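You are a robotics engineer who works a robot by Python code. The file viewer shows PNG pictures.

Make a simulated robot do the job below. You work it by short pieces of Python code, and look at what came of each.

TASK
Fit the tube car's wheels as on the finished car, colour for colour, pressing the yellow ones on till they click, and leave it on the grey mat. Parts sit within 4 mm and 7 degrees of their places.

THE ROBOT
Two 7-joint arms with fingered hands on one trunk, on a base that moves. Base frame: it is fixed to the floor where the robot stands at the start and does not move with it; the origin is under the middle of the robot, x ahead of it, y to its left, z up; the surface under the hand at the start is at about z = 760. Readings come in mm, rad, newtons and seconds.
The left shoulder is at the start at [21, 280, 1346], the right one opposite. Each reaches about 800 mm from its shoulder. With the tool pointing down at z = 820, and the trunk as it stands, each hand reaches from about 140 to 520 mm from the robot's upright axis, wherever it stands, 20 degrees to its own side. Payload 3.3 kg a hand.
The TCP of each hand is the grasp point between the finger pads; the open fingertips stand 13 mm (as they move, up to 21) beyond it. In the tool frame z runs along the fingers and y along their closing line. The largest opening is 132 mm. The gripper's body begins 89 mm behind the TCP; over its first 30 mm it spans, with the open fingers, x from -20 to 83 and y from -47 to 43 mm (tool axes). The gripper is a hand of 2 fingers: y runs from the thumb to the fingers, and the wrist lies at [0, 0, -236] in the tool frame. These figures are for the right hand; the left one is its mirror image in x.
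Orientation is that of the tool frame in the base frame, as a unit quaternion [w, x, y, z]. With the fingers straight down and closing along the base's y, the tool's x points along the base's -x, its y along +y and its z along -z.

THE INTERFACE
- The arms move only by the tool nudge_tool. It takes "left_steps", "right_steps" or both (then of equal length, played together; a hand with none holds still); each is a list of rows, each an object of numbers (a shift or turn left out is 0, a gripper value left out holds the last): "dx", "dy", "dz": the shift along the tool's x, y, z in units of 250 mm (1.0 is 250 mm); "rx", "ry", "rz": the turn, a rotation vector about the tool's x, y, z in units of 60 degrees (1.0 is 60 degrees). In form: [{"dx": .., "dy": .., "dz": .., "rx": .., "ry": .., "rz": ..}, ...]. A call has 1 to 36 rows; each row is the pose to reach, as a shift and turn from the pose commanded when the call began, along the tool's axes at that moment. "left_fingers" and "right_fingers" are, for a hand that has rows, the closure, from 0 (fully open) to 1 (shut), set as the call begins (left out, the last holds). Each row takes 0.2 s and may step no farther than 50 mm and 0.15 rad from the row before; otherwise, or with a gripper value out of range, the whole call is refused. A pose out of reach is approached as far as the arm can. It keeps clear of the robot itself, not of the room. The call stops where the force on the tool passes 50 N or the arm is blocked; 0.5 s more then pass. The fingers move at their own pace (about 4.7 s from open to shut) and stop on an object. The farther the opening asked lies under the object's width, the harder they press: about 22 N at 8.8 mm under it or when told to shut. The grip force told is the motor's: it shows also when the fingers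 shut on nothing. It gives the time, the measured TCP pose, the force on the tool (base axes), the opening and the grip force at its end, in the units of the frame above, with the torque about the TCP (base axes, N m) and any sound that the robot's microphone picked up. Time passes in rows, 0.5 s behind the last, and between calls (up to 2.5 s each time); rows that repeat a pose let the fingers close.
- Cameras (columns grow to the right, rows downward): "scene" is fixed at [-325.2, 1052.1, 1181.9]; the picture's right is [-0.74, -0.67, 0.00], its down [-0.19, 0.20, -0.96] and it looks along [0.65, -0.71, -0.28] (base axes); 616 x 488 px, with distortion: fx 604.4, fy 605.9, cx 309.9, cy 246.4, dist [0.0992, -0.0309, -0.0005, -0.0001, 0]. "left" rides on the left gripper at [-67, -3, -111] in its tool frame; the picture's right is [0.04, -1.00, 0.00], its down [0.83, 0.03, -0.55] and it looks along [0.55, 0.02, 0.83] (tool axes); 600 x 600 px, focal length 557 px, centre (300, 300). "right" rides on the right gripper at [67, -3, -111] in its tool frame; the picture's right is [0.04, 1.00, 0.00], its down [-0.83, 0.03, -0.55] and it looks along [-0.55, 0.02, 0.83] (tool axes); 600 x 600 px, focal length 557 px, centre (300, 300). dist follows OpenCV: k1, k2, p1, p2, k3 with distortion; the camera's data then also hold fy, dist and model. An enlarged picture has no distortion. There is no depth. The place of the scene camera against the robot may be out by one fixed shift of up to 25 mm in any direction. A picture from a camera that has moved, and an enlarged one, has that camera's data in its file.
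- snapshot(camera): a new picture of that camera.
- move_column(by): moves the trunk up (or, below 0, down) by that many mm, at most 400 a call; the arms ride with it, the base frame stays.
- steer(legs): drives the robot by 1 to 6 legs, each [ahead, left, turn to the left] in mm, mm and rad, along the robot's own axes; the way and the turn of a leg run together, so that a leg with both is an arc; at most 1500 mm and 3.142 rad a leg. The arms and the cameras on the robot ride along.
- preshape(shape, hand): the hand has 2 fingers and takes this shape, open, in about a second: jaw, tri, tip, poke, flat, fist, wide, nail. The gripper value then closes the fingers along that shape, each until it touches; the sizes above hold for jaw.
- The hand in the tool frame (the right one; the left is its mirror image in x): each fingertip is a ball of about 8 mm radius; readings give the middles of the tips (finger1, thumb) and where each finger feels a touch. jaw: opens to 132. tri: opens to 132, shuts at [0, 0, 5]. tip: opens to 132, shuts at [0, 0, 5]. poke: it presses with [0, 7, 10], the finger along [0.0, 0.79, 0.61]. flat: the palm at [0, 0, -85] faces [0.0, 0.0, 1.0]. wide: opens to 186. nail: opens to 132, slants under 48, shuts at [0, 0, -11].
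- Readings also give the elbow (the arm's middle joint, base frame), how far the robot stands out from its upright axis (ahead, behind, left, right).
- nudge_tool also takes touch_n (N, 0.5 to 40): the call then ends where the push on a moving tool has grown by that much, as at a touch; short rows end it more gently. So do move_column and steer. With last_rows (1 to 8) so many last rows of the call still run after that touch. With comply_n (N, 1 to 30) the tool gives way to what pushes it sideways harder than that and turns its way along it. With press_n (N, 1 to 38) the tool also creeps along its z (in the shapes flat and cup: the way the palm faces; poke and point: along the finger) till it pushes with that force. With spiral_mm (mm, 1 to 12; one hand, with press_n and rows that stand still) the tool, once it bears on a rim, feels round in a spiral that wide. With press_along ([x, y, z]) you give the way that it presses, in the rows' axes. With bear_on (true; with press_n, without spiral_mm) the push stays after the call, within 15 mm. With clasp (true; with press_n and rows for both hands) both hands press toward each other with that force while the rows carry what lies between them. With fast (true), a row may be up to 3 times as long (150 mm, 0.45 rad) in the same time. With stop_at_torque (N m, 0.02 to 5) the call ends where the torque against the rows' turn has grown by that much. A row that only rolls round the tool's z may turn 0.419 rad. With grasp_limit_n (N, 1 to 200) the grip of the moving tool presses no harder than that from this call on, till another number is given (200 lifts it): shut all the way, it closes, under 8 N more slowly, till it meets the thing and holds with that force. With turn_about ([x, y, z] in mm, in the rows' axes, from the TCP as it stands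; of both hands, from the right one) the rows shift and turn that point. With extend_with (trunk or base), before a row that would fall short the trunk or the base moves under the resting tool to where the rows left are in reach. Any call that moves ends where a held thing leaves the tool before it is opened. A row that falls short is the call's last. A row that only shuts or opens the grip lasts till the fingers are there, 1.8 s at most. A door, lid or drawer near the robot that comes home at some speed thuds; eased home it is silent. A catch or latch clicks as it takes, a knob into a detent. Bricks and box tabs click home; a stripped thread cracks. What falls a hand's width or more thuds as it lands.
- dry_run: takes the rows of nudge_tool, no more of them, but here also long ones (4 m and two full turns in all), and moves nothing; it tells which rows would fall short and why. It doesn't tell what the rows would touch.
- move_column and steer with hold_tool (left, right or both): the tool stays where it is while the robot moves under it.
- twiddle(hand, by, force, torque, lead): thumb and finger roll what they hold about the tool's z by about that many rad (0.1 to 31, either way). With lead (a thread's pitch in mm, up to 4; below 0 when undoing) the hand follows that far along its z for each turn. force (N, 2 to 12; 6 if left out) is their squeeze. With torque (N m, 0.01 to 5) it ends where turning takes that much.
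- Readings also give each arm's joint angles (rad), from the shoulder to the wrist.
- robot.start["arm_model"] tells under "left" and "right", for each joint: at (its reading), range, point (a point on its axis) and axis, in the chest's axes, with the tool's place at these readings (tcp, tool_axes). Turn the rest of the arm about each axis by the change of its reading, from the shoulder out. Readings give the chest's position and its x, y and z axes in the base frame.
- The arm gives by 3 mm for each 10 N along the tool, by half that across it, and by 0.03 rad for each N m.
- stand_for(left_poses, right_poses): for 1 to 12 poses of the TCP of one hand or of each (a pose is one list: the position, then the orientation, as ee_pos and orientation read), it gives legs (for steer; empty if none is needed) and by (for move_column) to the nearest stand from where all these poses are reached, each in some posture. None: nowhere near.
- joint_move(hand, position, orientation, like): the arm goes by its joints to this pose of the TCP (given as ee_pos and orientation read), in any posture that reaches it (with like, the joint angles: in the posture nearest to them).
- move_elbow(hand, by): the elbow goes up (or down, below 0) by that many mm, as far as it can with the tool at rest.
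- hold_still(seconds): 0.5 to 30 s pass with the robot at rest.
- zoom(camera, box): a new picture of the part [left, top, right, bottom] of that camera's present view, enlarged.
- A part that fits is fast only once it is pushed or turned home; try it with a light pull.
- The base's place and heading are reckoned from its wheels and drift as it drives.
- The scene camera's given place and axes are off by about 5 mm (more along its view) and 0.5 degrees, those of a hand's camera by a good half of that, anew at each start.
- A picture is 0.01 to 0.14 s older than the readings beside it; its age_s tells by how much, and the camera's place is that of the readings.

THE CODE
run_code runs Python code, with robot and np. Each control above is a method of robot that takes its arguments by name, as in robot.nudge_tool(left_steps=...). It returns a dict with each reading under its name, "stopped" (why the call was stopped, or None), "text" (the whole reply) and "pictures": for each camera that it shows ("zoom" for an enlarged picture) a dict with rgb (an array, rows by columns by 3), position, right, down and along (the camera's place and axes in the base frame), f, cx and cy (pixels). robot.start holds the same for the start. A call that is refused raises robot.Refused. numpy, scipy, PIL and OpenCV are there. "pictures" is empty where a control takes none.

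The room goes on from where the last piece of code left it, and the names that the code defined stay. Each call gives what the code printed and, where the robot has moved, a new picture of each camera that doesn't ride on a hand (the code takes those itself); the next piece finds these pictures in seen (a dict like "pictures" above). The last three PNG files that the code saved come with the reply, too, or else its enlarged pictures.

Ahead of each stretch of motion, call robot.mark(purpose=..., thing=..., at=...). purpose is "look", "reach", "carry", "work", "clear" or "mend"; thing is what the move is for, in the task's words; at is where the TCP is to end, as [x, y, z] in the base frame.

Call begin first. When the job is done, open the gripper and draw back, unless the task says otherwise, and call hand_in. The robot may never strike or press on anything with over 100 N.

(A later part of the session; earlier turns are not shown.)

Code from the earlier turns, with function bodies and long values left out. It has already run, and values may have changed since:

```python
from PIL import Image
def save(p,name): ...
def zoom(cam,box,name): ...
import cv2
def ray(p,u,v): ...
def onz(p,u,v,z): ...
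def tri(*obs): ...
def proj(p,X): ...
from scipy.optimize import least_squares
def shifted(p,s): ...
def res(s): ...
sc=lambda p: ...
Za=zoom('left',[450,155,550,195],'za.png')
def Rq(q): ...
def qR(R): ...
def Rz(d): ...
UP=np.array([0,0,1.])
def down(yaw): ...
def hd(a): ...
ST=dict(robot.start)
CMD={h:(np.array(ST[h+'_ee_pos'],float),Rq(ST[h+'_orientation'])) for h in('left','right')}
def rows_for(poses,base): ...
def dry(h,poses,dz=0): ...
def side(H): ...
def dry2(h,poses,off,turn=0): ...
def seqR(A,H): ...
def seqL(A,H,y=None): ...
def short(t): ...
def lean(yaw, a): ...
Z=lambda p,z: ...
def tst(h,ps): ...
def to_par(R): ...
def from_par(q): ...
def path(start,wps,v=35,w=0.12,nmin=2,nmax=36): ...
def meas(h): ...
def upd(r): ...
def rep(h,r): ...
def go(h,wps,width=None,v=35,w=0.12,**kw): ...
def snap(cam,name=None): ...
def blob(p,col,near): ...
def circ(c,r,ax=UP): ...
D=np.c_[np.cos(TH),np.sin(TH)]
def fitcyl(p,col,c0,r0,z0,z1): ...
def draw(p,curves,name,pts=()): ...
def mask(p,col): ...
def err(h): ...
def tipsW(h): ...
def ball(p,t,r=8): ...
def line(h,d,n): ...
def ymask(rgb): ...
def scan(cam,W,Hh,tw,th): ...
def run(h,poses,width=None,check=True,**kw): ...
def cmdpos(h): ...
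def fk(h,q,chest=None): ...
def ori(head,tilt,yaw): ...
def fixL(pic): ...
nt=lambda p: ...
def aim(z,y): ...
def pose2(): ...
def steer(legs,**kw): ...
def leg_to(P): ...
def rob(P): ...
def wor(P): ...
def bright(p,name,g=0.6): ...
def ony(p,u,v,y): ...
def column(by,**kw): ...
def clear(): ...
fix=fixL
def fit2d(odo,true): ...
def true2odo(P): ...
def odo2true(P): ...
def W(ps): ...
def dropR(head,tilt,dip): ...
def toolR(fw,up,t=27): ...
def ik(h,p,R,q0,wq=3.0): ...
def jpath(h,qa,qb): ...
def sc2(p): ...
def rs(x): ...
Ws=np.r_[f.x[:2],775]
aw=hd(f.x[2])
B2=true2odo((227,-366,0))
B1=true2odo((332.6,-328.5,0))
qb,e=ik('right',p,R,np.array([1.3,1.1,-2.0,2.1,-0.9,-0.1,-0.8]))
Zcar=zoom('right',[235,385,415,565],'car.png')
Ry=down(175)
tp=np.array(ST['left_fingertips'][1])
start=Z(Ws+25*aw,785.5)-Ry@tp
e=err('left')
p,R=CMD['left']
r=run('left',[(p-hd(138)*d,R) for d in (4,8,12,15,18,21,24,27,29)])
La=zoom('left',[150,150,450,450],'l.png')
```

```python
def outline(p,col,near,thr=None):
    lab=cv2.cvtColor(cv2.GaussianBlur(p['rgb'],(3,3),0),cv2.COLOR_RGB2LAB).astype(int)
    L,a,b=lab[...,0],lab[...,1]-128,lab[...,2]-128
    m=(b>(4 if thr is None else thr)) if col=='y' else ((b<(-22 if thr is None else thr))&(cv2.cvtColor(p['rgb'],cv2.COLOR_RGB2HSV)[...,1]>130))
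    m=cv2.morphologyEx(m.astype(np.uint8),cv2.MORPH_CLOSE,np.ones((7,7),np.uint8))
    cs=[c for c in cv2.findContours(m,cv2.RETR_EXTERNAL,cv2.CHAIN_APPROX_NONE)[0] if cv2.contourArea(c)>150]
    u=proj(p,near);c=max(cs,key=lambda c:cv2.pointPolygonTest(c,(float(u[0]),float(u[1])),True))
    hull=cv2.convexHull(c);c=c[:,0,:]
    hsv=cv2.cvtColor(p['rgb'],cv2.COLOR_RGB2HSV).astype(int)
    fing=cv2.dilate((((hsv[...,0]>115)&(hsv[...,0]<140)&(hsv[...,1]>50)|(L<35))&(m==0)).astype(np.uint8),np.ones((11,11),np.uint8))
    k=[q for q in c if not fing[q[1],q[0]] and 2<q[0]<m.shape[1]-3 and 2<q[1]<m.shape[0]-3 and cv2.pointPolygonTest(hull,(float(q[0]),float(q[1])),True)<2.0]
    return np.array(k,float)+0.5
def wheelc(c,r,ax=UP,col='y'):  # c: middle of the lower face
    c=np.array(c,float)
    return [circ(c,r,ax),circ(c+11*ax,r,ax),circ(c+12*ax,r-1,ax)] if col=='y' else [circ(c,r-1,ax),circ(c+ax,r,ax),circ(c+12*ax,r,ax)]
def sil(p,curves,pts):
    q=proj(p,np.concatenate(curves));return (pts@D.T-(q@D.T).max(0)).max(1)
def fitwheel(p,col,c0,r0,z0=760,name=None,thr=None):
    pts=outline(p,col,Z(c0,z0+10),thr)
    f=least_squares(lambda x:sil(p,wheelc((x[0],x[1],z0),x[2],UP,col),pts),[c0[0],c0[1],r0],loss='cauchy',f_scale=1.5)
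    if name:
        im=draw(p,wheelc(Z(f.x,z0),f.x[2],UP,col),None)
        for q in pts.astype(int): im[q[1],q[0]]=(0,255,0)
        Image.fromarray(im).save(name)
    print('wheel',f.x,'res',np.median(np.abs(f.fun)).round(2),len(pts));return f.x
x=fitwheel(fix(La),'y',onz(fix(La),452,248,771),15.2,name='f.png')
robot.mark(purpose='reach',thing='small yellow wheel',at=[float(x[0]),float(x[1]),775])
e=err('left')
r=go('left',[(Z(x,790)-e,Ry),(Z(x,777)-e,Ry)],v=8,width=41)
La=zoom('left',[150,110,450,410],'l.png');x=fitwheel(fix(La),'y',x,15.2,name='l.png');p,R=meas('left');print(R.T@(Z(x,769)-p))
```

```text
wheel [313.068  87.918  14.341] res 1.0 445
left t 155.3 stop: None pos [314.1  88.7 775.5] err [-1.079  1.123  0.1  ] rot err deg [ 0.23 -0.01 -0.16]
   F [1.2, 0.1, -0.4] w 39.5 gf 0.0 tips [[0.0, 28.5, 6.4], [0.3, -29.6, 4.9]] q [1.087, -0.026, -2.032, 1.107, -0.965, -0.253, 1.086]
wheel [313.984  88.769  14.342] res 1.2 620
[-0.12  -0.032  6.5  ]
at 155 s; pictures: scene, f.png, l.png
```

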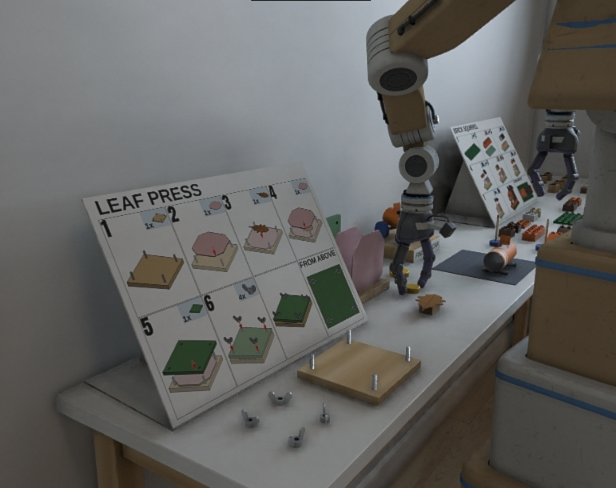

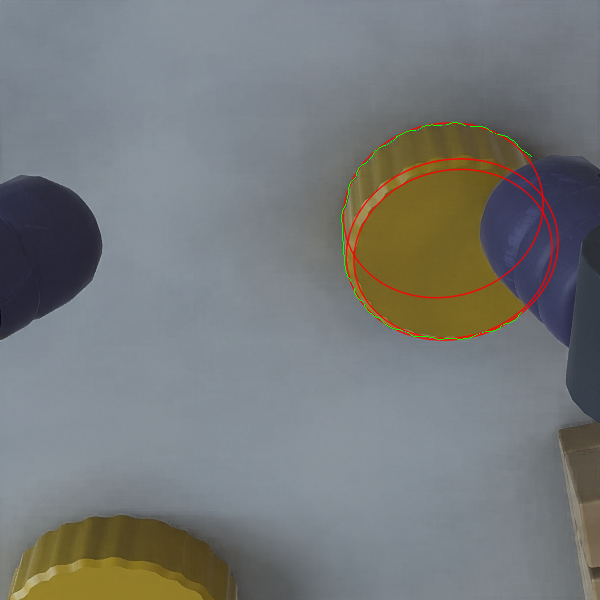

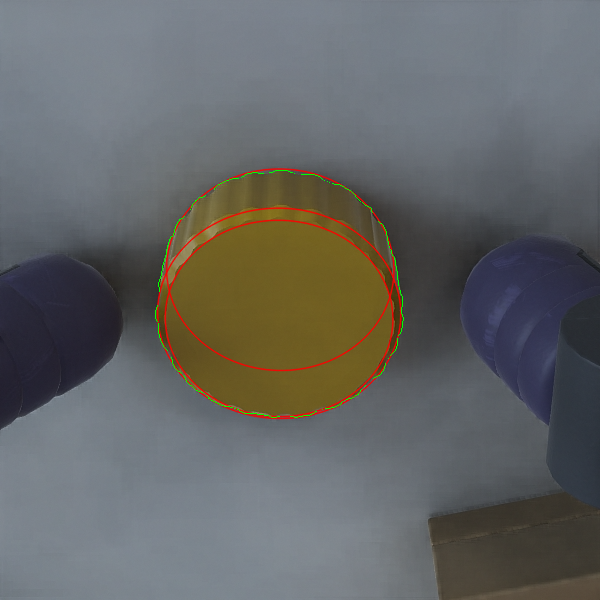

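```python
def tipfit(p,h,name=None):
    hsv=cv2.cvtColor(cv2.GaussianBlur(p['rgb'],(3,3),0),cv2.COLOR_RGB2HSV).astype(int)
    m=((hsv[...,0]>110)&(hsv[...,0]<140)&(hsv[...,1]>68)).astype(np.uint8);m=cv2.morphologyEx(m,cv2.MORPH_CLOSE,np.ones((5,5),np.uint8))
    cs=np.concatenate([c[:,0,:] for c in cv2.findContours(m,cv2.RETR_EXTERNAL,cv2.CHAIN_APPROX_NONE)[0] if cv2.contourArea(c)>500])+0.5
    im=p['rgb'].copy();out=[];U=[proj(p,t) for t in tipsW(h)]
    for t,u in zip(tipsW(h),U):
        rp=8*p['f']/np.linalg.norm(t-p['position']);sg=np.sign(np.mean(U,0)[0]-u[0]);d=cs-u;an=np.degrees(np.arctan2(-d[:,1],d[:,0]*sg))
        k=cs[(np.abs(np.linalg.norm(d,axis=1)-rp)<0.35*rp)&(an>-35)&(an<65)]
        f=least_squares(lambda x:np.linalg.norm(k-x[:2],axis=1)-x[2],[u[0],u[1],rp],loss='soft_l1');out.append(f.x);print('tip pred',u,round(rp,1),'fit',f.x)
        cv2.circle(im,(int(f.x[0]),int(f.x[1])),int(f.x[2]),(255,0,0),1)
    if name: Image.fromarray(im).save(name)
    return np.array(out)
tf=tipfit(fix(La),'left','t.png')
zt=np.mean([t[2] for t in tipsW('left')]);print(zt,proj(fix(La),Z(x,zt)))
```

```text
tip pred [ 42.518 320.799] 64.8 fit [-15.27  358.816 115.807]
tip pred [529.603 312.178] 66.3 fit [529.278 308.479  66.721]
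769.8522159335221 [279.425 314.725]
at 155 s; pictures: t.png
```

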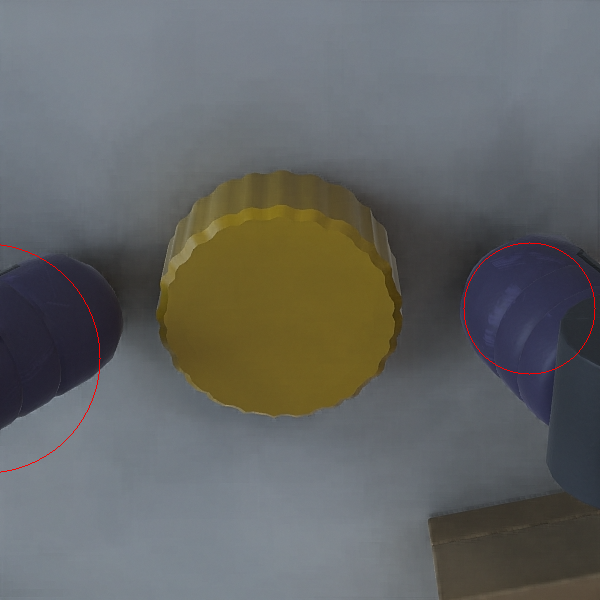

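```python
p,R=CMD['left'];p2=p+1.2*R[:,1]+[0,0,-0.9]
r=run('left',[(p2,R)]*5,width=0,grasp_limit_n=5)
def ybox(pic):
    lab=cv2.cvtColor(cv2.GaussianBlur(pic['rgb'],(3,3),0),cv2.COLOR_RGB2LAB).astype(int);m=(lab[...,2]-128>8).astype(np.uint8)
    n,lb,st,ce=cv2.connectedComponentsWithStats(m);i=lb[320,285];return st[i,0],st[i,0]+st[i,2],st[i,1],st[i,1]+st[i,3],ce[i].round(1)
La=zoom('left',[150,110,450,410],'l1.png');print(ybox(La))
r=run('left',line('left',(0,0,4),3))
Lb=zoom('left',[150,110,450,410],'l2.png');print(ybox(Lb));Zs=zoom('scene',[370,240,470,320],'z.png')
```

```text
left t 156.6 stop: None pos [313.9  86.6 774.1] err [-1.175  0.218 -0.4  ] rot err deg [ 0.11 -0.   -0.16]
   F [0.7, 0.0, -1.2] w 26.7 gf 4.5 tips [[0.7, 20.6, 5.2], [0.3, -20.7, 6.0]] q [1.084, -0.031, -2.032, 1.096, -0.963, -0.251, 1.084]
   left_touch: [[-0.5, 14.1, 5.1], [-0.2, -14.5, 4.6]]
(np.int32(164), np.int32(402), np.int32(174), np.int32(423), array([283.9, 298.9]))
left t 157.5 stop: None pos [313.8  86.3 779.6] err [-1.275 -0.082  1.1  ] rot err deg [ 0.11 -0.   -0.16]
   F [-0.8, -0.3, 0.6] w 26.2 gf 5.2 tips [[0.7, 20.6, 5.2], [-0.5, -20.8, 3.7]] q [1.093, -0.026, -2.025, 1.117, -0.974, -0.257, 1.094]
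   left_touch: [[-0.2, 16.7, 4.8], [-0.2, -13.9, 4.8]]
(np.int32(162), np.int32(400), np.int32(173), np.int32(423), array([282.6, 298.6]))
at 158 s; pictures: scene, l1.png, l2.png, z.png
```

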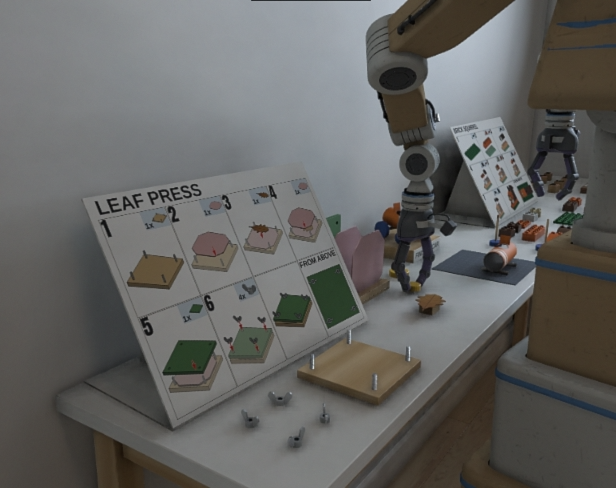

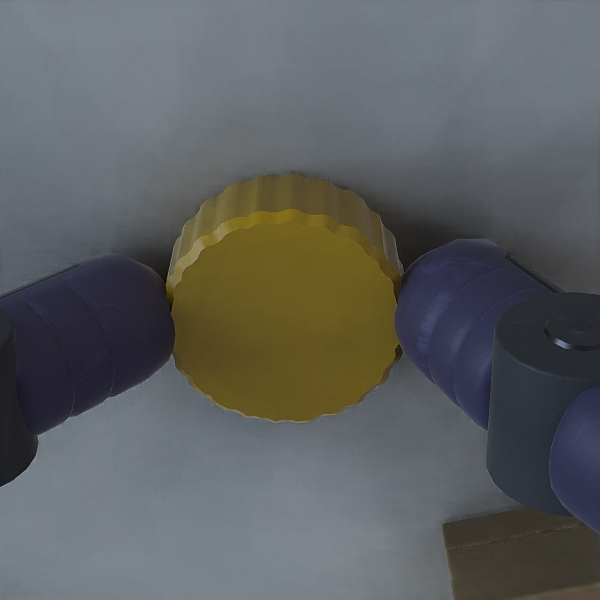

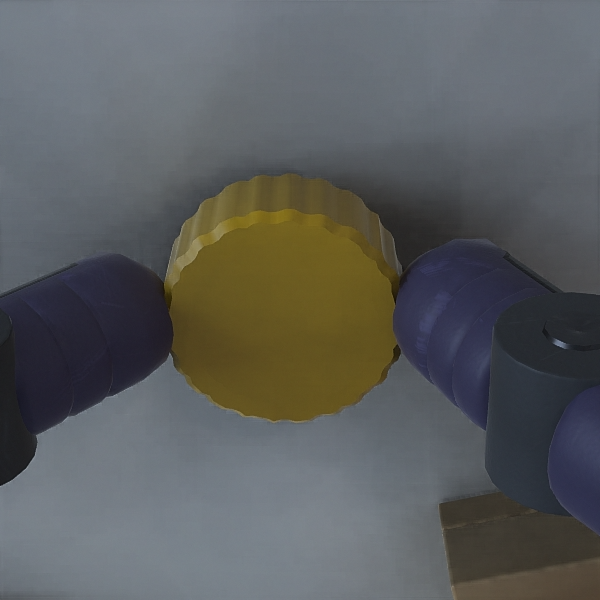

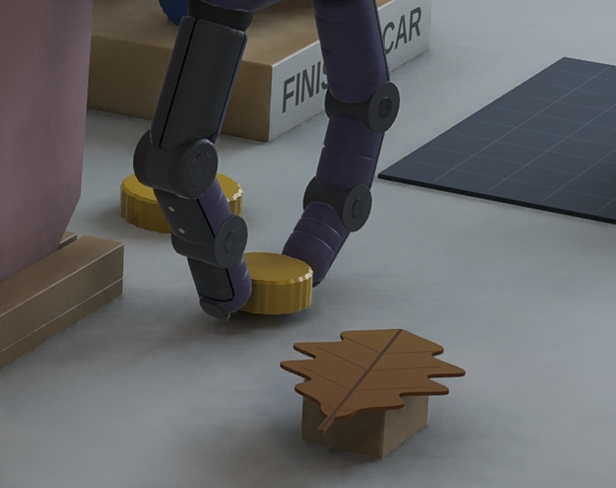

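```python
Ra=zoom('right',[215,30,375,190],'r0.png');xb=fitwheel(fix(Ra),'b',B2,21,name='r0.png')
robot.mark(purpose='reach',thing='large blue wheel',at=[float(xb[0]),float(xb[1]),775])
e=err('right');Rb_=down(80)
r=go('right',[(Z(xb,850)-e,Rb_),(Z(xb,778)-e,Rb_)],v=20,width=54)
Ra=zoom('right',[120,90,460,430],'r.png');xb=fitwheel(fix(Ra),'b',xb,21,name='r.png');p,R=meas('right');print(R.T@(Z(xb,769)-p))
tf=tipfit(fix(Ra),'right','t.png');zt=np.mean([t[2] for t in tipsW('right')]);print(zt,proj(fix(Ra),Z(xb,zt)))
print(ybox(robot.zoom(camera='left',box=[150,110,450,410])['pictures']['zoom']))
```

```text
wheel [ 232.853 -368.545   21.063] res 1.52 594
right t 159.8 stop: None pos [ 232.7 -367.6  779.8] err [-0.33   1.114  0.7  ] rot err deg [ 0.18  0.15 -0.14]
   F [0.6, -0.1, 0.4] w 53.5 gf 0.0 tips [[0.0, 34.6, 4.7], [0.1, -36.1, 4.8]] q [1.007, 0.927, -1.993, 1.702, -0.709, -0.428, -0.749]
   left_touch: [[0.1, 16.0, 5.2], [0.5, -14.8, 5.1]]
wheel [ 233.432 -366.551   21.074] res 0.97 526
[-1.134 -0.569 10.801]
tip pred [560.726 327.21 ] 56.6 fit [558.779 313.963  55.783]
tip pred [ 41.967 307.462] 56.8 fit [ 26.17  301.896  63.241]
775.0476096923705 [304.121 325.   ]
(np.int32(162), np.int32(400), np.int32(173), np.int32(423), array([282.6, 298.6]))
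at 160 s; pictures: scene, r0.png, r.png, t.png
```

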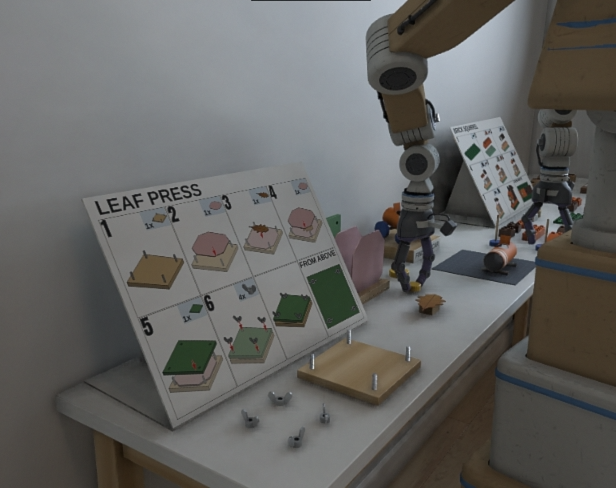

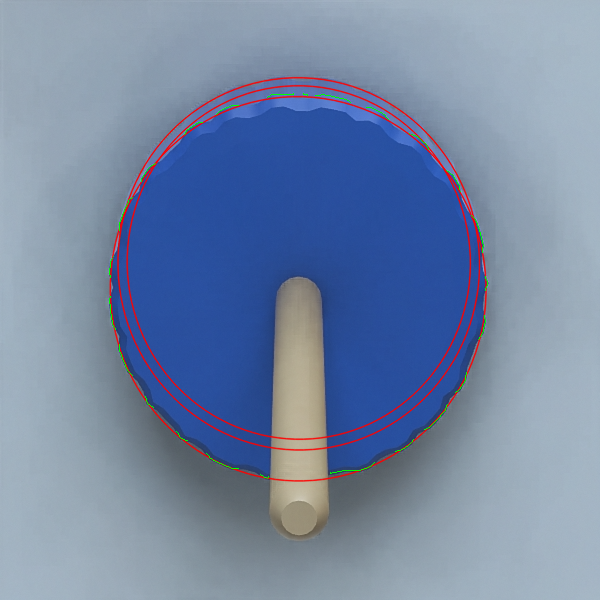

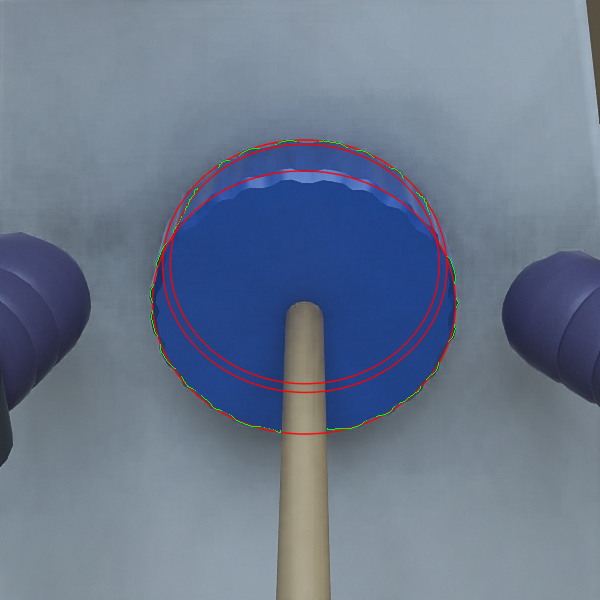

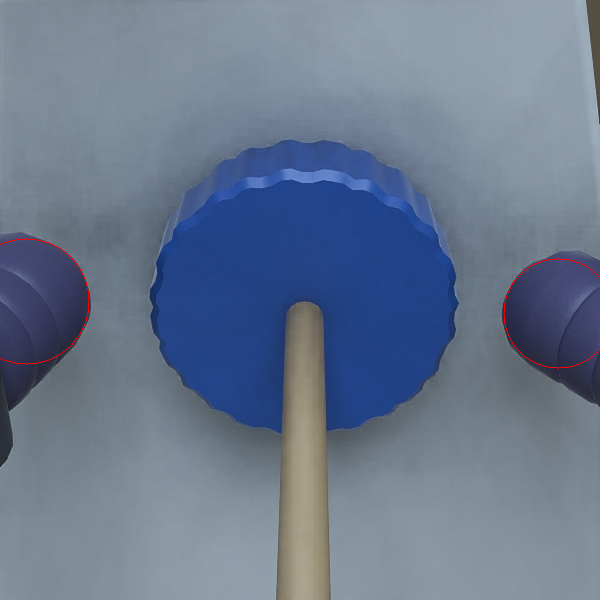

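```python
def wheelc(c,r,ax=UP,col='y'):
    c=np.array(c,float);return [circ(c,r,ax),circ(c+11*ax,r,ax),circ(c+12*ax,r-1,ax)]
def fixR(p): return shifted(p,2.2*np.array(p['right'])+1.0*np.array(p['down']))
robot.mark(purpose='carry',thing='small yellow wheel',at=[290,140,880])
r=go('left',[((308,95,815),down(165)),((290,140,880),down(98))],v=15,w=0.11)
print(ybox(robot.zoom(camera='left',box=[150,110,450,410])['pictures']['zoom']))
xb=fitwheel(fixR(Ra),'b',xb,21)
robot.mark(purpose='reach',thing='large blue wheel',at=[float(xb[0]),float(xb[1]),775])
p,R=meas('right');d=Z(xb,775)-p+0.7*R[:,1];print(d)
r=run('right',line('right',d,3))
Ra=zoom('right',[120,90,460,430],'r.png');xb=fitwheel(fixR(Ra),'b',xb,21,name='r.png');p,R=meas('right');print(R.T@(Z(xb,769)-p))
tf=tipfit(fixR(Ra),'right');zt=np.mean([t[2] for t in tipsW('right')]);print(zt,proj(fixR(Ra),Z(xb,zt)))
for q in ((240,-22),(305,-30),(305,-20),(315,-30)): print(q,tst('right',[(Z(xb,850),Rb_),(Z(q,850),down(70)),(Z(q,772),down(70))]))
```

```text
left t 163.4 stop: None pos [289.  140.2 879.9] err [-1.   0.2 -0.1] rot err deg [-0.01  0.16 -0.13]
   F [0.5, 0.1, -0.2] w 26.2 gf 5.1 tips [[0.7, 20.6, 5.2], [-0.5, -20.8, 3.7]] q [1.487, 0.168, -2.189, 1.799, -0.965, -0.218, 0.162]
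   left_touch: [[0.1, 16.3, 4.6], [0.2, -13.8, 5.6]]
(np.int32(163), np.int32(400), np.int32(173), np.int32(424), array([282.8, 299.1]))
wheel [ 233.481 -364.827   21.368] res 0.95 526
[ 0.092  2.696 -4.998]
right t 164.2 stop: None pos [ 232.3 -365.6  775. ] err [-0.822  0.418  0.898] rot err deg [ 0.18  0.15 -0.14]
   F [0.6, -0.6, 2.0] w 53.3 gf 0.1 tips [[0.4, 33.0, 4.1], [0.1, -36.1, 4.8]] q [0.995, 0.913, -1.993, 1.682, -0.698, -0.426, -0.752]
   left_touch: [[-0.5, 16.0, 5.3], [-0.3, -14.6, 5.1]]
   right_touch: [[1.4, 35.0, 14.7], -]
wheel [ 233.61  -365.738   21.55 ] res 1.01 540
[-0.079 -1.332  5.996]
tip pred [549.641 323.421] 56.7 fit [557.876 314.867  56.993]
tip pred [ 44.426 305.184] 56.4 fit [ 26.309 301.798  63.184]
770.5446406492233 [299.42  316.486]
(240, -22) every row is in reach
(305, -30) right hand would fall short: row 3 (row 3: the arm would meet the robot's body; short by 6.0 mm and 0.0 rad; another posture of the arm reaches the last pose; with extend
(305, -20) right hand would fall short: row 3 (row 3: the arm would meet the robot's body; short by 24.0 mm and 0.0 rad; the last pose is in reach with the trunk moved by -50.0 mm; 
(315, -30) right hand would fall short: row 3 (row 3: the arm would meet the robot's body; short by 14.0 mm and 0.0 rad; the last pose is in reach with the trunk moved by -50.0 mm;
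at 164 s; pictures: scene, r.png
```

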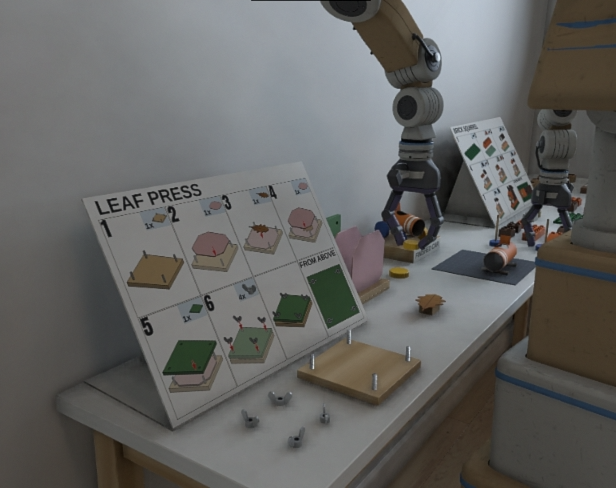

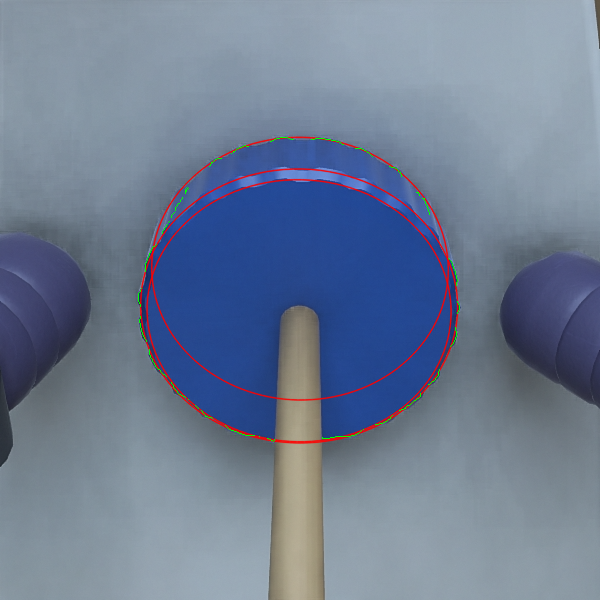

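```python
p,R=CMD['right'];p2=p-1.0*R[:,1]-0.9*R[:,0]+[0,0,0.3]
r=run('right',[(p2,R)]*5,width=0,grasp_limit_n=5)
Ra=zoom('right',[120,90,460,430],'r1.png')
A2=np.array([233,-28,0.]);A1=np.array([297.6,-40,0.])
robot.mark(purpose='carry',thing='large blue wheel',at=[233,-28,775])
r=run('right',line('right',(0,0,8),3))
Rb=zoom('right',[120,90,460,430],'r2.png');Zs=zoom('scene',[490,180,590,260],'z.png')
```

```text
right t 165.7 stop: None pos [ 233.9 -364.4  774.7] err [-0.363  0.905  0.298] rot err deg [ 0.18  0.15 -0.14]
   F [0.1, -1.2, 2.3] w 37.0 gf 5.1 tips [[0.0, 27.6, 4.4], [0.1, -26.8, 4.7]] q [0.997, 0.908, -1.991, 1.681, -0.702, -0.426, -0.749]
   left_touch: [[-0.8, 16.1, 5.0], [-0.5, -14.7, 5.2]]
   right_touch: [[0.4, 22.5, 6.2], [-0.3, -21.3, 7.3]]
right t 166.8 stop: None pos [ 233.9 -364.5  781.4] err [-0.363  0.805 -1.002] rot err deg [ 0.25  0.06 -0.14]
   F [0.6, 0.3, 0.2] w 36.8 gf 5.2 tips [[-0.7, 26.6, 4.8], [-0.2, -27.0, 4.8]] q [1.031, 0.92, -2.021, 1.716, -0.707, -0.428, -0.728]
   left_touch: [[-0.5, 15.7, 5.2], [-0.5, -13.6, 4.9]]
   right_touch: [[-0.6, 22.6, 4.7], [-0.2, -20.0, 4.3]]
at 167 s; pictures: scene, r1.png, r2.png, z.png
```

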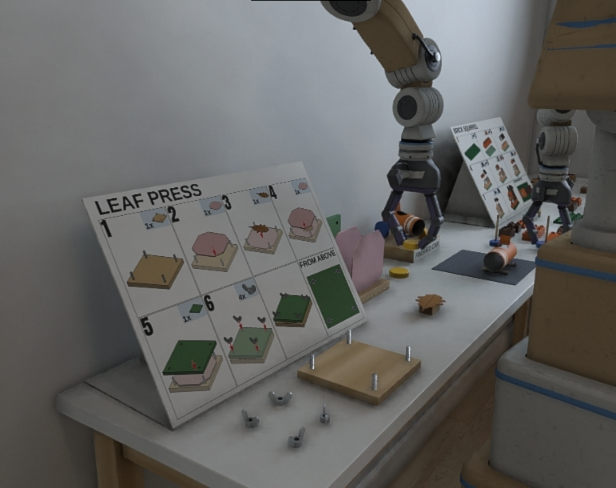

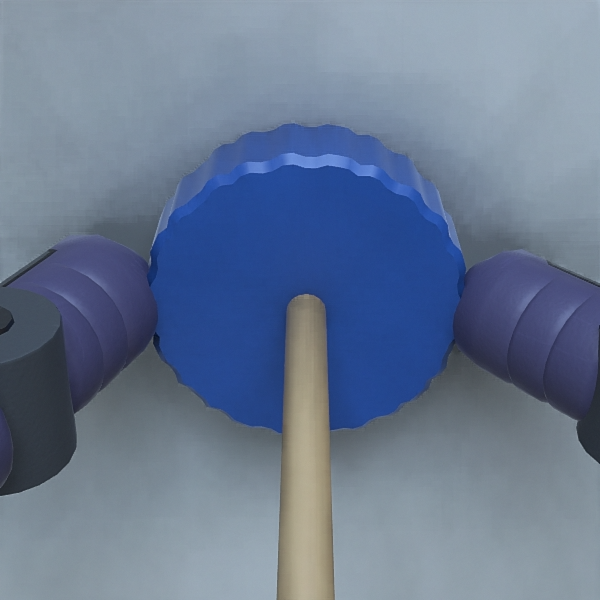

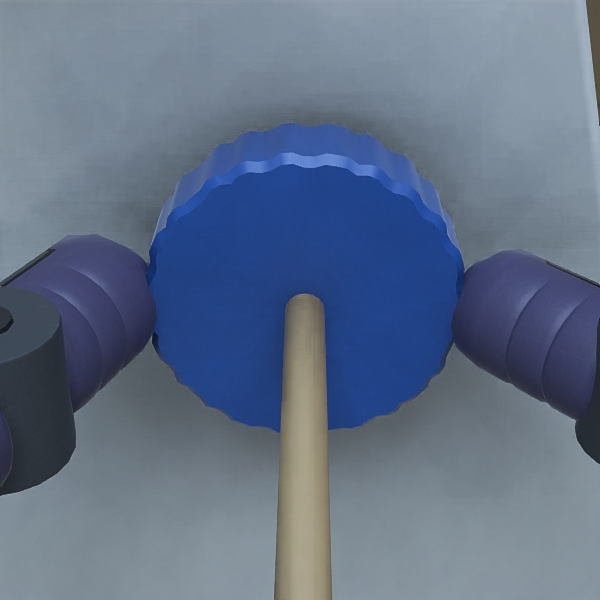

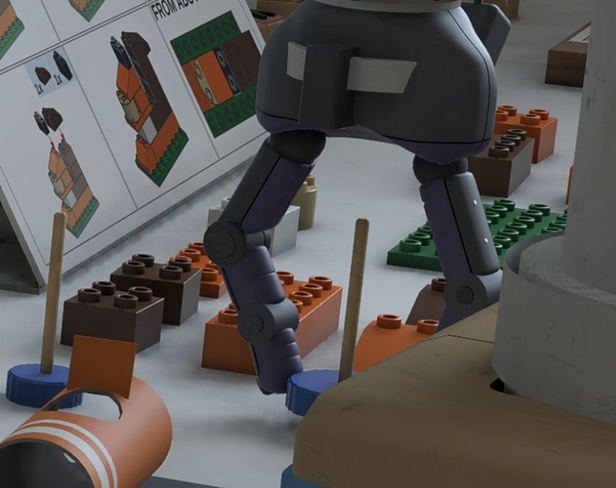

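```python
p,R=CMD['right'];e=err('right');Rp=down(50)
r=go('right',[(Z(p,830)+[0,15,0],R),((240,-260,868),down(72)),((240,-110,862),down(56)),(Z(A2,820)-e,Rp),(Z(A2,779)-e,Rp)],v=24)
r=run('right',line('right',(0,0,773.5-meas('right')[0][2]),6),touch_n=1.5)
Rb=snap('right','r2.png');Zs=zoom('scene',[420,215,520,305],'z.png')
```

```text
right t 171.9 stop: None pos [233.7 -29.  781. ] err [ 0.337 -0.195  0.998] rot err deg [-0.05  0.1  -0.1 ]
   F [-0.6, 0.3, -1.3] w 36.7 gf 5.6 tips [[-0.7, 26.6, 4.8], [-0.2, -27.0, 4.8]] q [1.018, -0.176, -2.039, 1.223, -1.045, -0.4, 0.545]
   left_touch: [[-0.4, 14.3, 4.7], [0.1, -13.6, 5.0]]
   right_touch: [[0.2, 22.4, 5.1], [0.0, -19.0, 5.2]]
right t 173.7 stop: stopped in row 6 (right hand): the force on the tool changed by as much as was asked; the commanded pose now lies on the row's line, as far along as the tool got pos [234.1 -29.4 774.5] err [0. 0. 0.] rot err deg [-0.05  0.1  -0.1 ]
   F [-0.5, -1.1, 0.5] w 36.6 gf 4.9 tips [[-0.7, 26.6, 4.8], [-0.2, -27.0, 4.8]] q [1.005, -0.18, -2.047, 1.199, -1.03, -0.396, 0.525]
   left_touch: [[0.7, 14.8, 5.8], [0.2, -13.8, 5.1]]
   right_touch: [[0.5, 21.9, 5.3], [-0.3, -22.2, 5.2]]
at 174 s; pictures: scene, r2.png, z.png
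```

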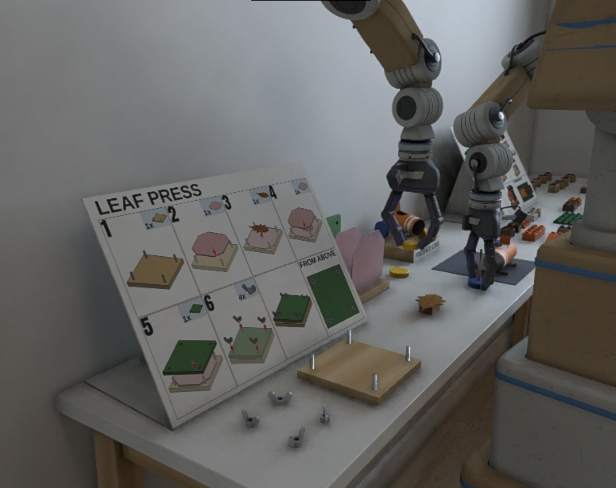

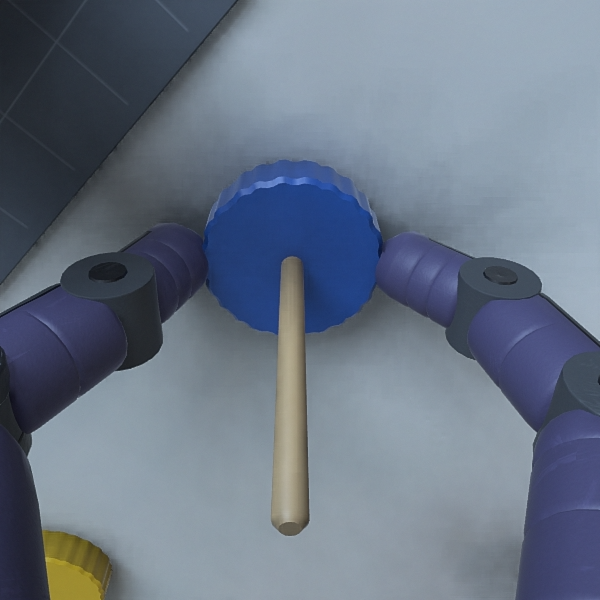

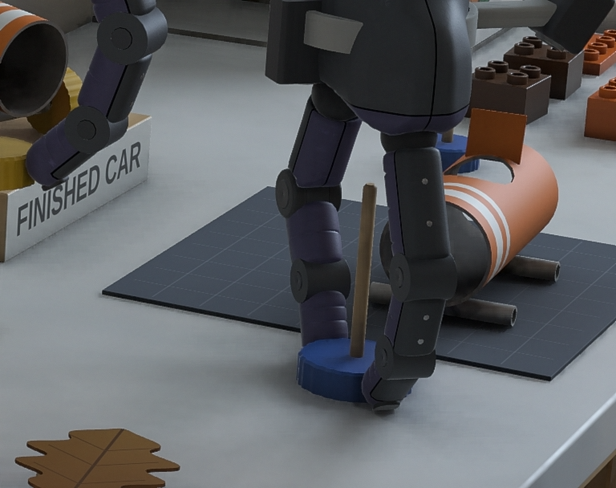

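```python
robot.mark(purpose='clear',thing='large blue wheel',at=[234,-29,865])
p,R=CMD['right']
r=run('right',[(p,R)]*3+[(p+[0,0,d],R) for d in (3,14,35,62,88)],width=50)
Rc=zoom('right',[200,30,400,230],'rc.png')
robot.mark(purpose='reach',thing='small blue wheel',at=[340,-329,775])
Rb_=down(45)
r=go('right',[((270,-110,875),down(48)),((337,-318,850),Rb_),((339.5,-329,783),Rb_)],v=30,width=42)
Ra=zoom('right',[120,90,460,430],'r.png');xb=fitwheel(fixR(Ra),'b',B1,15,name='r.png');p,R=meas('right');print(R.T@(Z(xb,769)-p))
x2=fitwheel(fixR(Rc),'b',A2,21,name='rc.png')
print(ybox(robot.zoom(camera='left',box=[150,110,450,410])['pictures']['zoom']))
```

```text
right t 176.5 stop: None pos [234.7 -29.3 862.1] err [ 0.6  0.1 -0.4] rot err deg [ 0.1   0.05 -0.1 ]
   F [-0.3, 0.0, 0.1] w 49.9 gf 0.0 tips [[-0.2, 32.5, 5.2], [0.1, -33.7, 5.6]] q [1.197, -0.134, -1.913, 1.55, -1.272, -0.372, 0.813]
   left_touch: [[-0.5, 14.8, 5.3], [-0.2, -14.8, 5.5]]
right t 180.5 stop: None pos [ 339.9 -327.6  782.1] err [ 0.4  1.4 -0.9] rot err deg [ 0.11  0.04 -0.08]
   F [0.0, -0.1, -0.1] w 42.3 gf 0.1 tips [[-0.6, 30.3, 6.0], [-0.2, -30.6, 3.3]] q [1.168, 0.613, -2.061, 1.339, -0.792, -0.169, -0.052]
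   left_touch: [[-0.1, 14.7, 5.3], [0.4, -14.2, 4.9]]
wheel [ 340.216 -328.46    15.083] res 0.88 455
[ 0.394 -0.856 13.098]
wheel [234.446 -31.537  21.212] res 1.23 521
(np.int32(165), np.int32(402), np.int32(174), np.int32(424), array([284.2, 299.5]))
at 181 s; pictures: scene, r.png, rc.png
```

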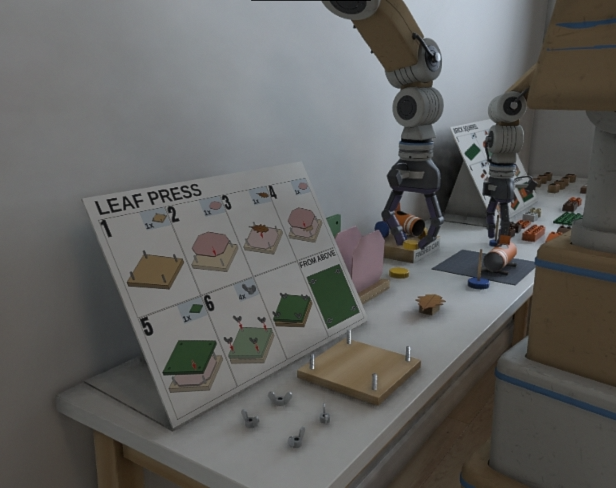

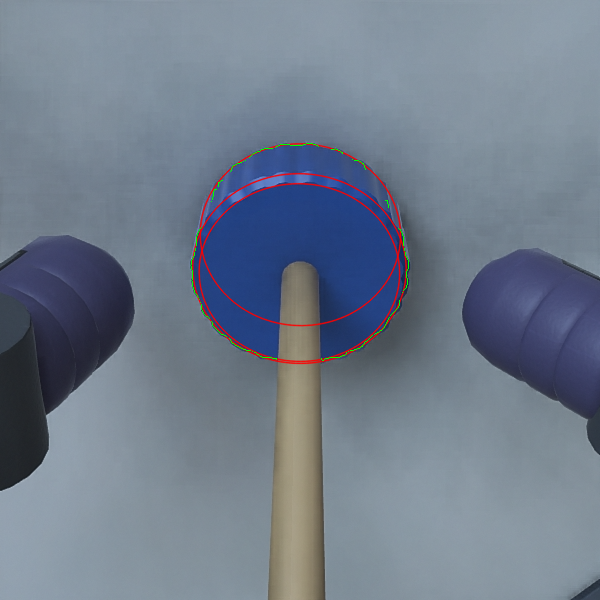

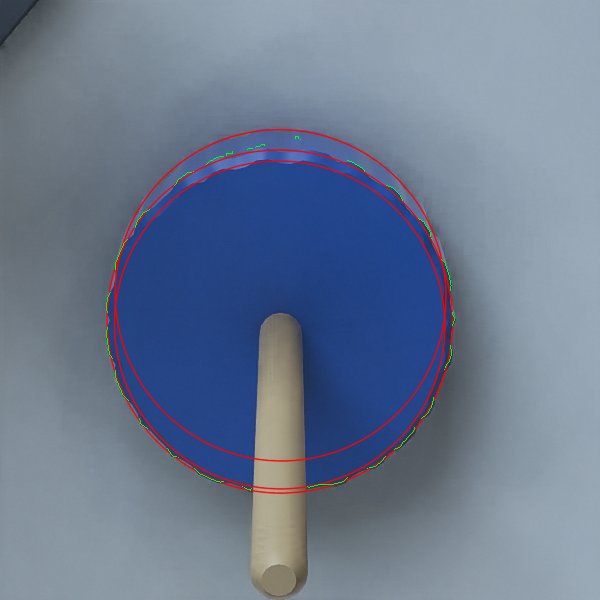

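```python
p,R=meas('right');d=Z(xb,775)-p+0.4*R[:,1]-0.3*R[:,0]
r=run('right',line('right',d,3))
Ra=zoom('right',[120,90,460,430],'r.png');xb=fitwheel(fixR(Ra),'b',xb,15);p,R=meas('right');o=R.T@(Z(xb,769)-p);print(o)
if abs(o[0])<1.6:
    pc,Rc_=CMD['right'];r=run('right',[(pc+(o[0]-0.3)*R[:,0]+(o[1]+0.3)*R[:,1],Rc_)]*5,width=0,grasp_limit_n=5)
    robot.mark(purpose='carry',thing='small blue wheel',at=[298,-40,775])
    r=run('right',line('right',(0,0,8),3))
Rb=zoom('right',[120,90,460,430],'r2.png')
a=onz(fixR(Zcar),383,60,766.1);b=onz(fixR(Zcar),467.5,291.5,766.1);c=onz(fixR(Zcar),81,127,766.1);print(a,b,np.linalg.norm(a-b),np.linalg.norm(a-c))
g=[onz(Za,*uv,762) for uv in [(35,121),(160,100),(286,78),(413,57),(541,35)]];print('grid',np.linalg.norm(np.diff(g,axis=0),axis=1))
g=[onz(fixR(Zcar),*uv,762) for uv in [(466,86),(486,160),(505,230),(523,295),(540,357)]];print('grid',np.linalg.norm(np.diff(g,axis=0),axis=1))
```

```text
right t 181.4 stop: None pos [ 339.5 -328.6  777.6] err [-0.245  0.764  1.699] rot err deg [ 0.06  0.15 -0.08]
   F [0.4, -0.2, -0.6] w 42.3 gf 0.0 tips [[-0.6, 30.3, 6.0], [-0.2, -30.6, 3.3]] q [1.152, 0.6, -2.063, 1.307, -0.778, -0.161, -0.063]
   left_touch: [[0.4, 15.2, 5.8], [0.3, -14.4, 4.9]]
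wheel [ 339.61  -329.267   15.086] res 0.77 417
[ 0.384 -0.572  8.599]
right t 183.3 stop: None pos [ 339.6 -328.6  777.8] err [-0.278  1.016  1.9  ] rot err deg [ 0.06  0.15 -0.08]
   F [-0.1, 0.2, -0.1] w 26.9 gf 5.1 tips [[0.0, 19.9, 4.9], [-0.9, -22.5, 4.0]] q [1.152, 0.6, -2.063, 1.307, -0.778, -0.162, -0.063]
   left_touch: [[-0.4, 15.3, 5.2], [0.2, -15.3, 5.2]]
   right_touch: [[-0.7, 13.2, 5.2], [0.3, -15.0, 4.8]]
right t 184.3 stop: None pos [ 338.5 -328.5  783.9] err [-1.378  1.116 -0.   ] rot err deg [ 0.11  0.04 -0.08]
   F [-0.4, 0.6, -0.1] w 26.9 gf 5.3 tips [[0.0, 19.9, 4.9], [-0.9, -22.5, 4.0]] q [1.169, 0.618, -2.058, 1.346, -0.796, -0.173, -0.051]
   left_touch: [[0.1, 15.5, 4.9], [0.4, -14.6, 4.8]]
   right_touch: [[-0.2, 14.2, 5.7], [1.0, -14.4, 5.1]]
[ 226.891 -188.846  766.1  ] [ 215.489 -123.288  766.1  ] 66.54282080615587 57.91693873256174
grid [20.032 20.047 20.065 20.073]
grid [20.376 20.498 20.215 20.411]
at 184 s; pictures: scene, r.png, r2.png
```

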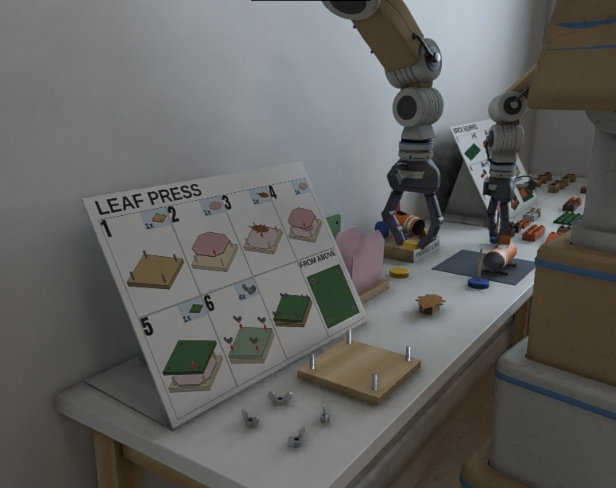

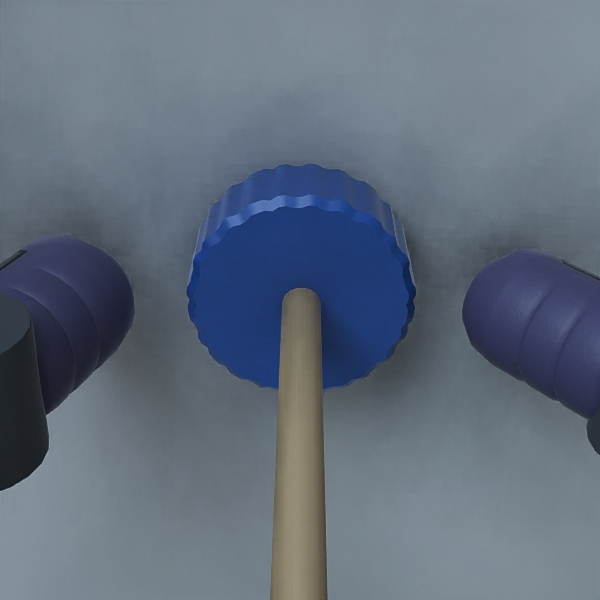

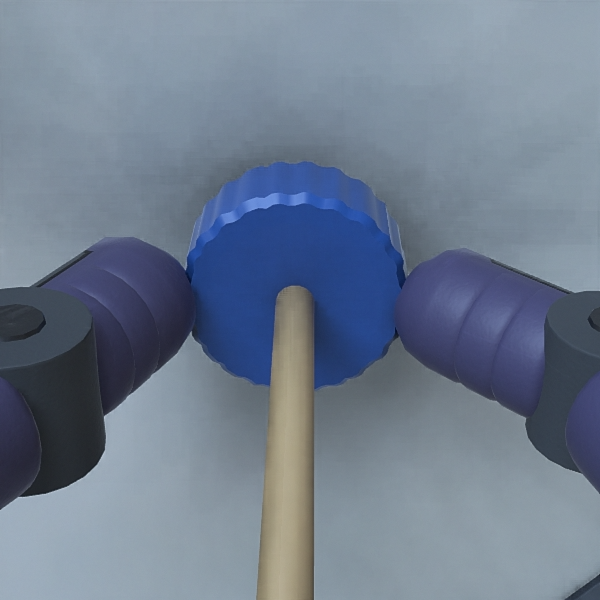

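```python
A2=np.array([234.5,-30.5,0]);A1=A2+65.4*hd(-10);Rp=down(35)
r=go('right',[((340,-290,790),down(38)),((338,-120,790),Rp),(Z(A1,780.5),Rp)],v=20)
Rb=zoom('right',[120,90,460,430],'r2.png');Lx=zoom('left',[170,380,390,600],'l.png');Zs=zoom('scene',[420,215,520,305],'z.png')
```

```text
right t 188.6 stop: None pos [298.6 -40.9 781.5] err [-0.306  0.957  1.   ] rot err deg [-0.29 -0.21  0.17]
   F [-0.4, -0.1, -0.5] w 26.9 gf 5.1 tips [[0.0, 19.9, 4.9], [-0.9, -22.5, 4.0]] q [1.028, -0.164, -1.943, 0.977, -1.047, -0.307, 0.543]
   left_touch: [[-0.2, 14.9, 5.2], [-0.4, -14.6, 5.1]]
   right_touch: [[0.1, 14.2, 4.7], [0.8, -14.9, 5.4]]
at 189 s; pictures: scene, r2.png, l.png, z.png
```

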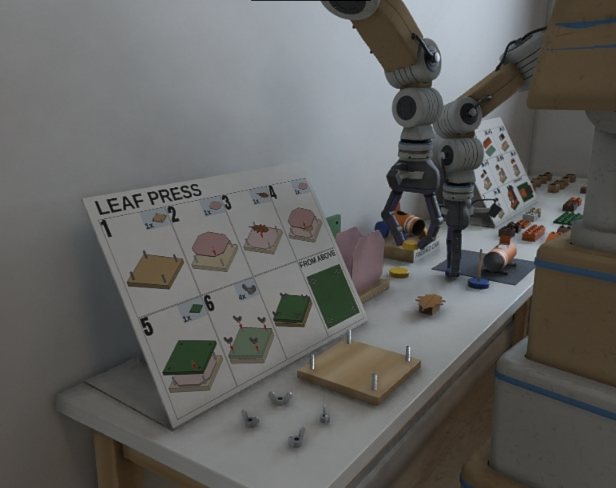

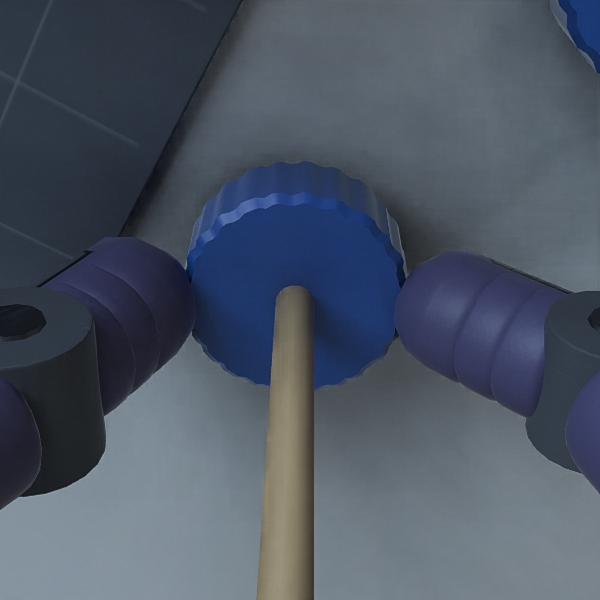

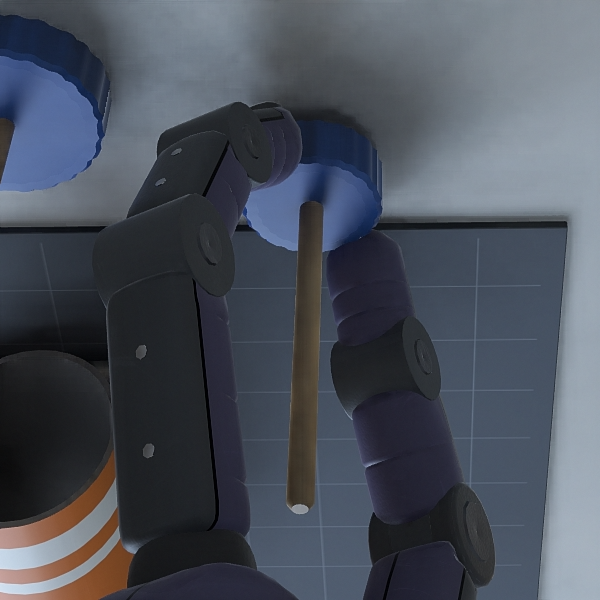

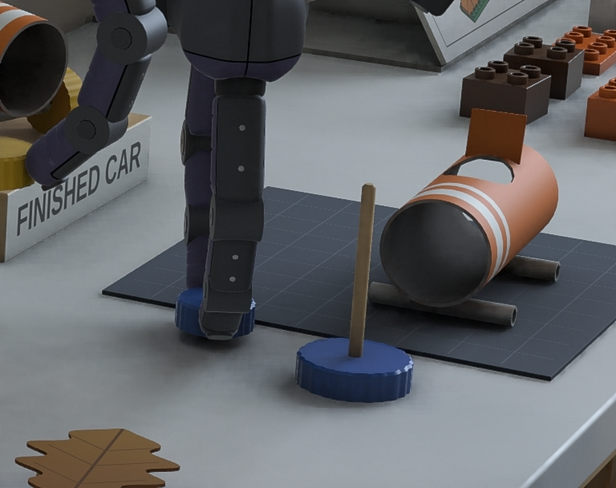

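```python
Lx=zoom('left',[140,370,320,550],'l.png');Lg=zoom('left',[170,400,370,600],'g.png')
Rx=zoom('right',[380,0,600,220],'r.png')
zs=meas('right')[0][2]-777.3+760
xl=fitwheel(fix(Lx),'b',A2,21);xs=fitwheel(fix(Lx),'b',A1,15,z0=zs,name='l2.png');print(np.linalg.norm(xl[:2]-xs[:2]))
xl=fitwheel(fixR(Rx),'b',A2,21,name='r.png');xs=fitwheel(fixR(Rb),'b',A1,15,z0=zs);print(np.linalg.norm(xl[:2]-xs[:2]))
save(Lx,'l.png');save(Lg,'g.png')
```

```text
wheel [232.651 -37.785  21.216] res 0.67 239
wheel [301.668 -50.909  13.37 ] res 0.69 132
70.25415521223029
wheel [235.672 -27.626  18.878] res 1.34 260
wheel [301.568 -42.429  15.079] res 0.89 262
67.5384267468355
at 189 s; pictures: r.png, l.png, g.png
```

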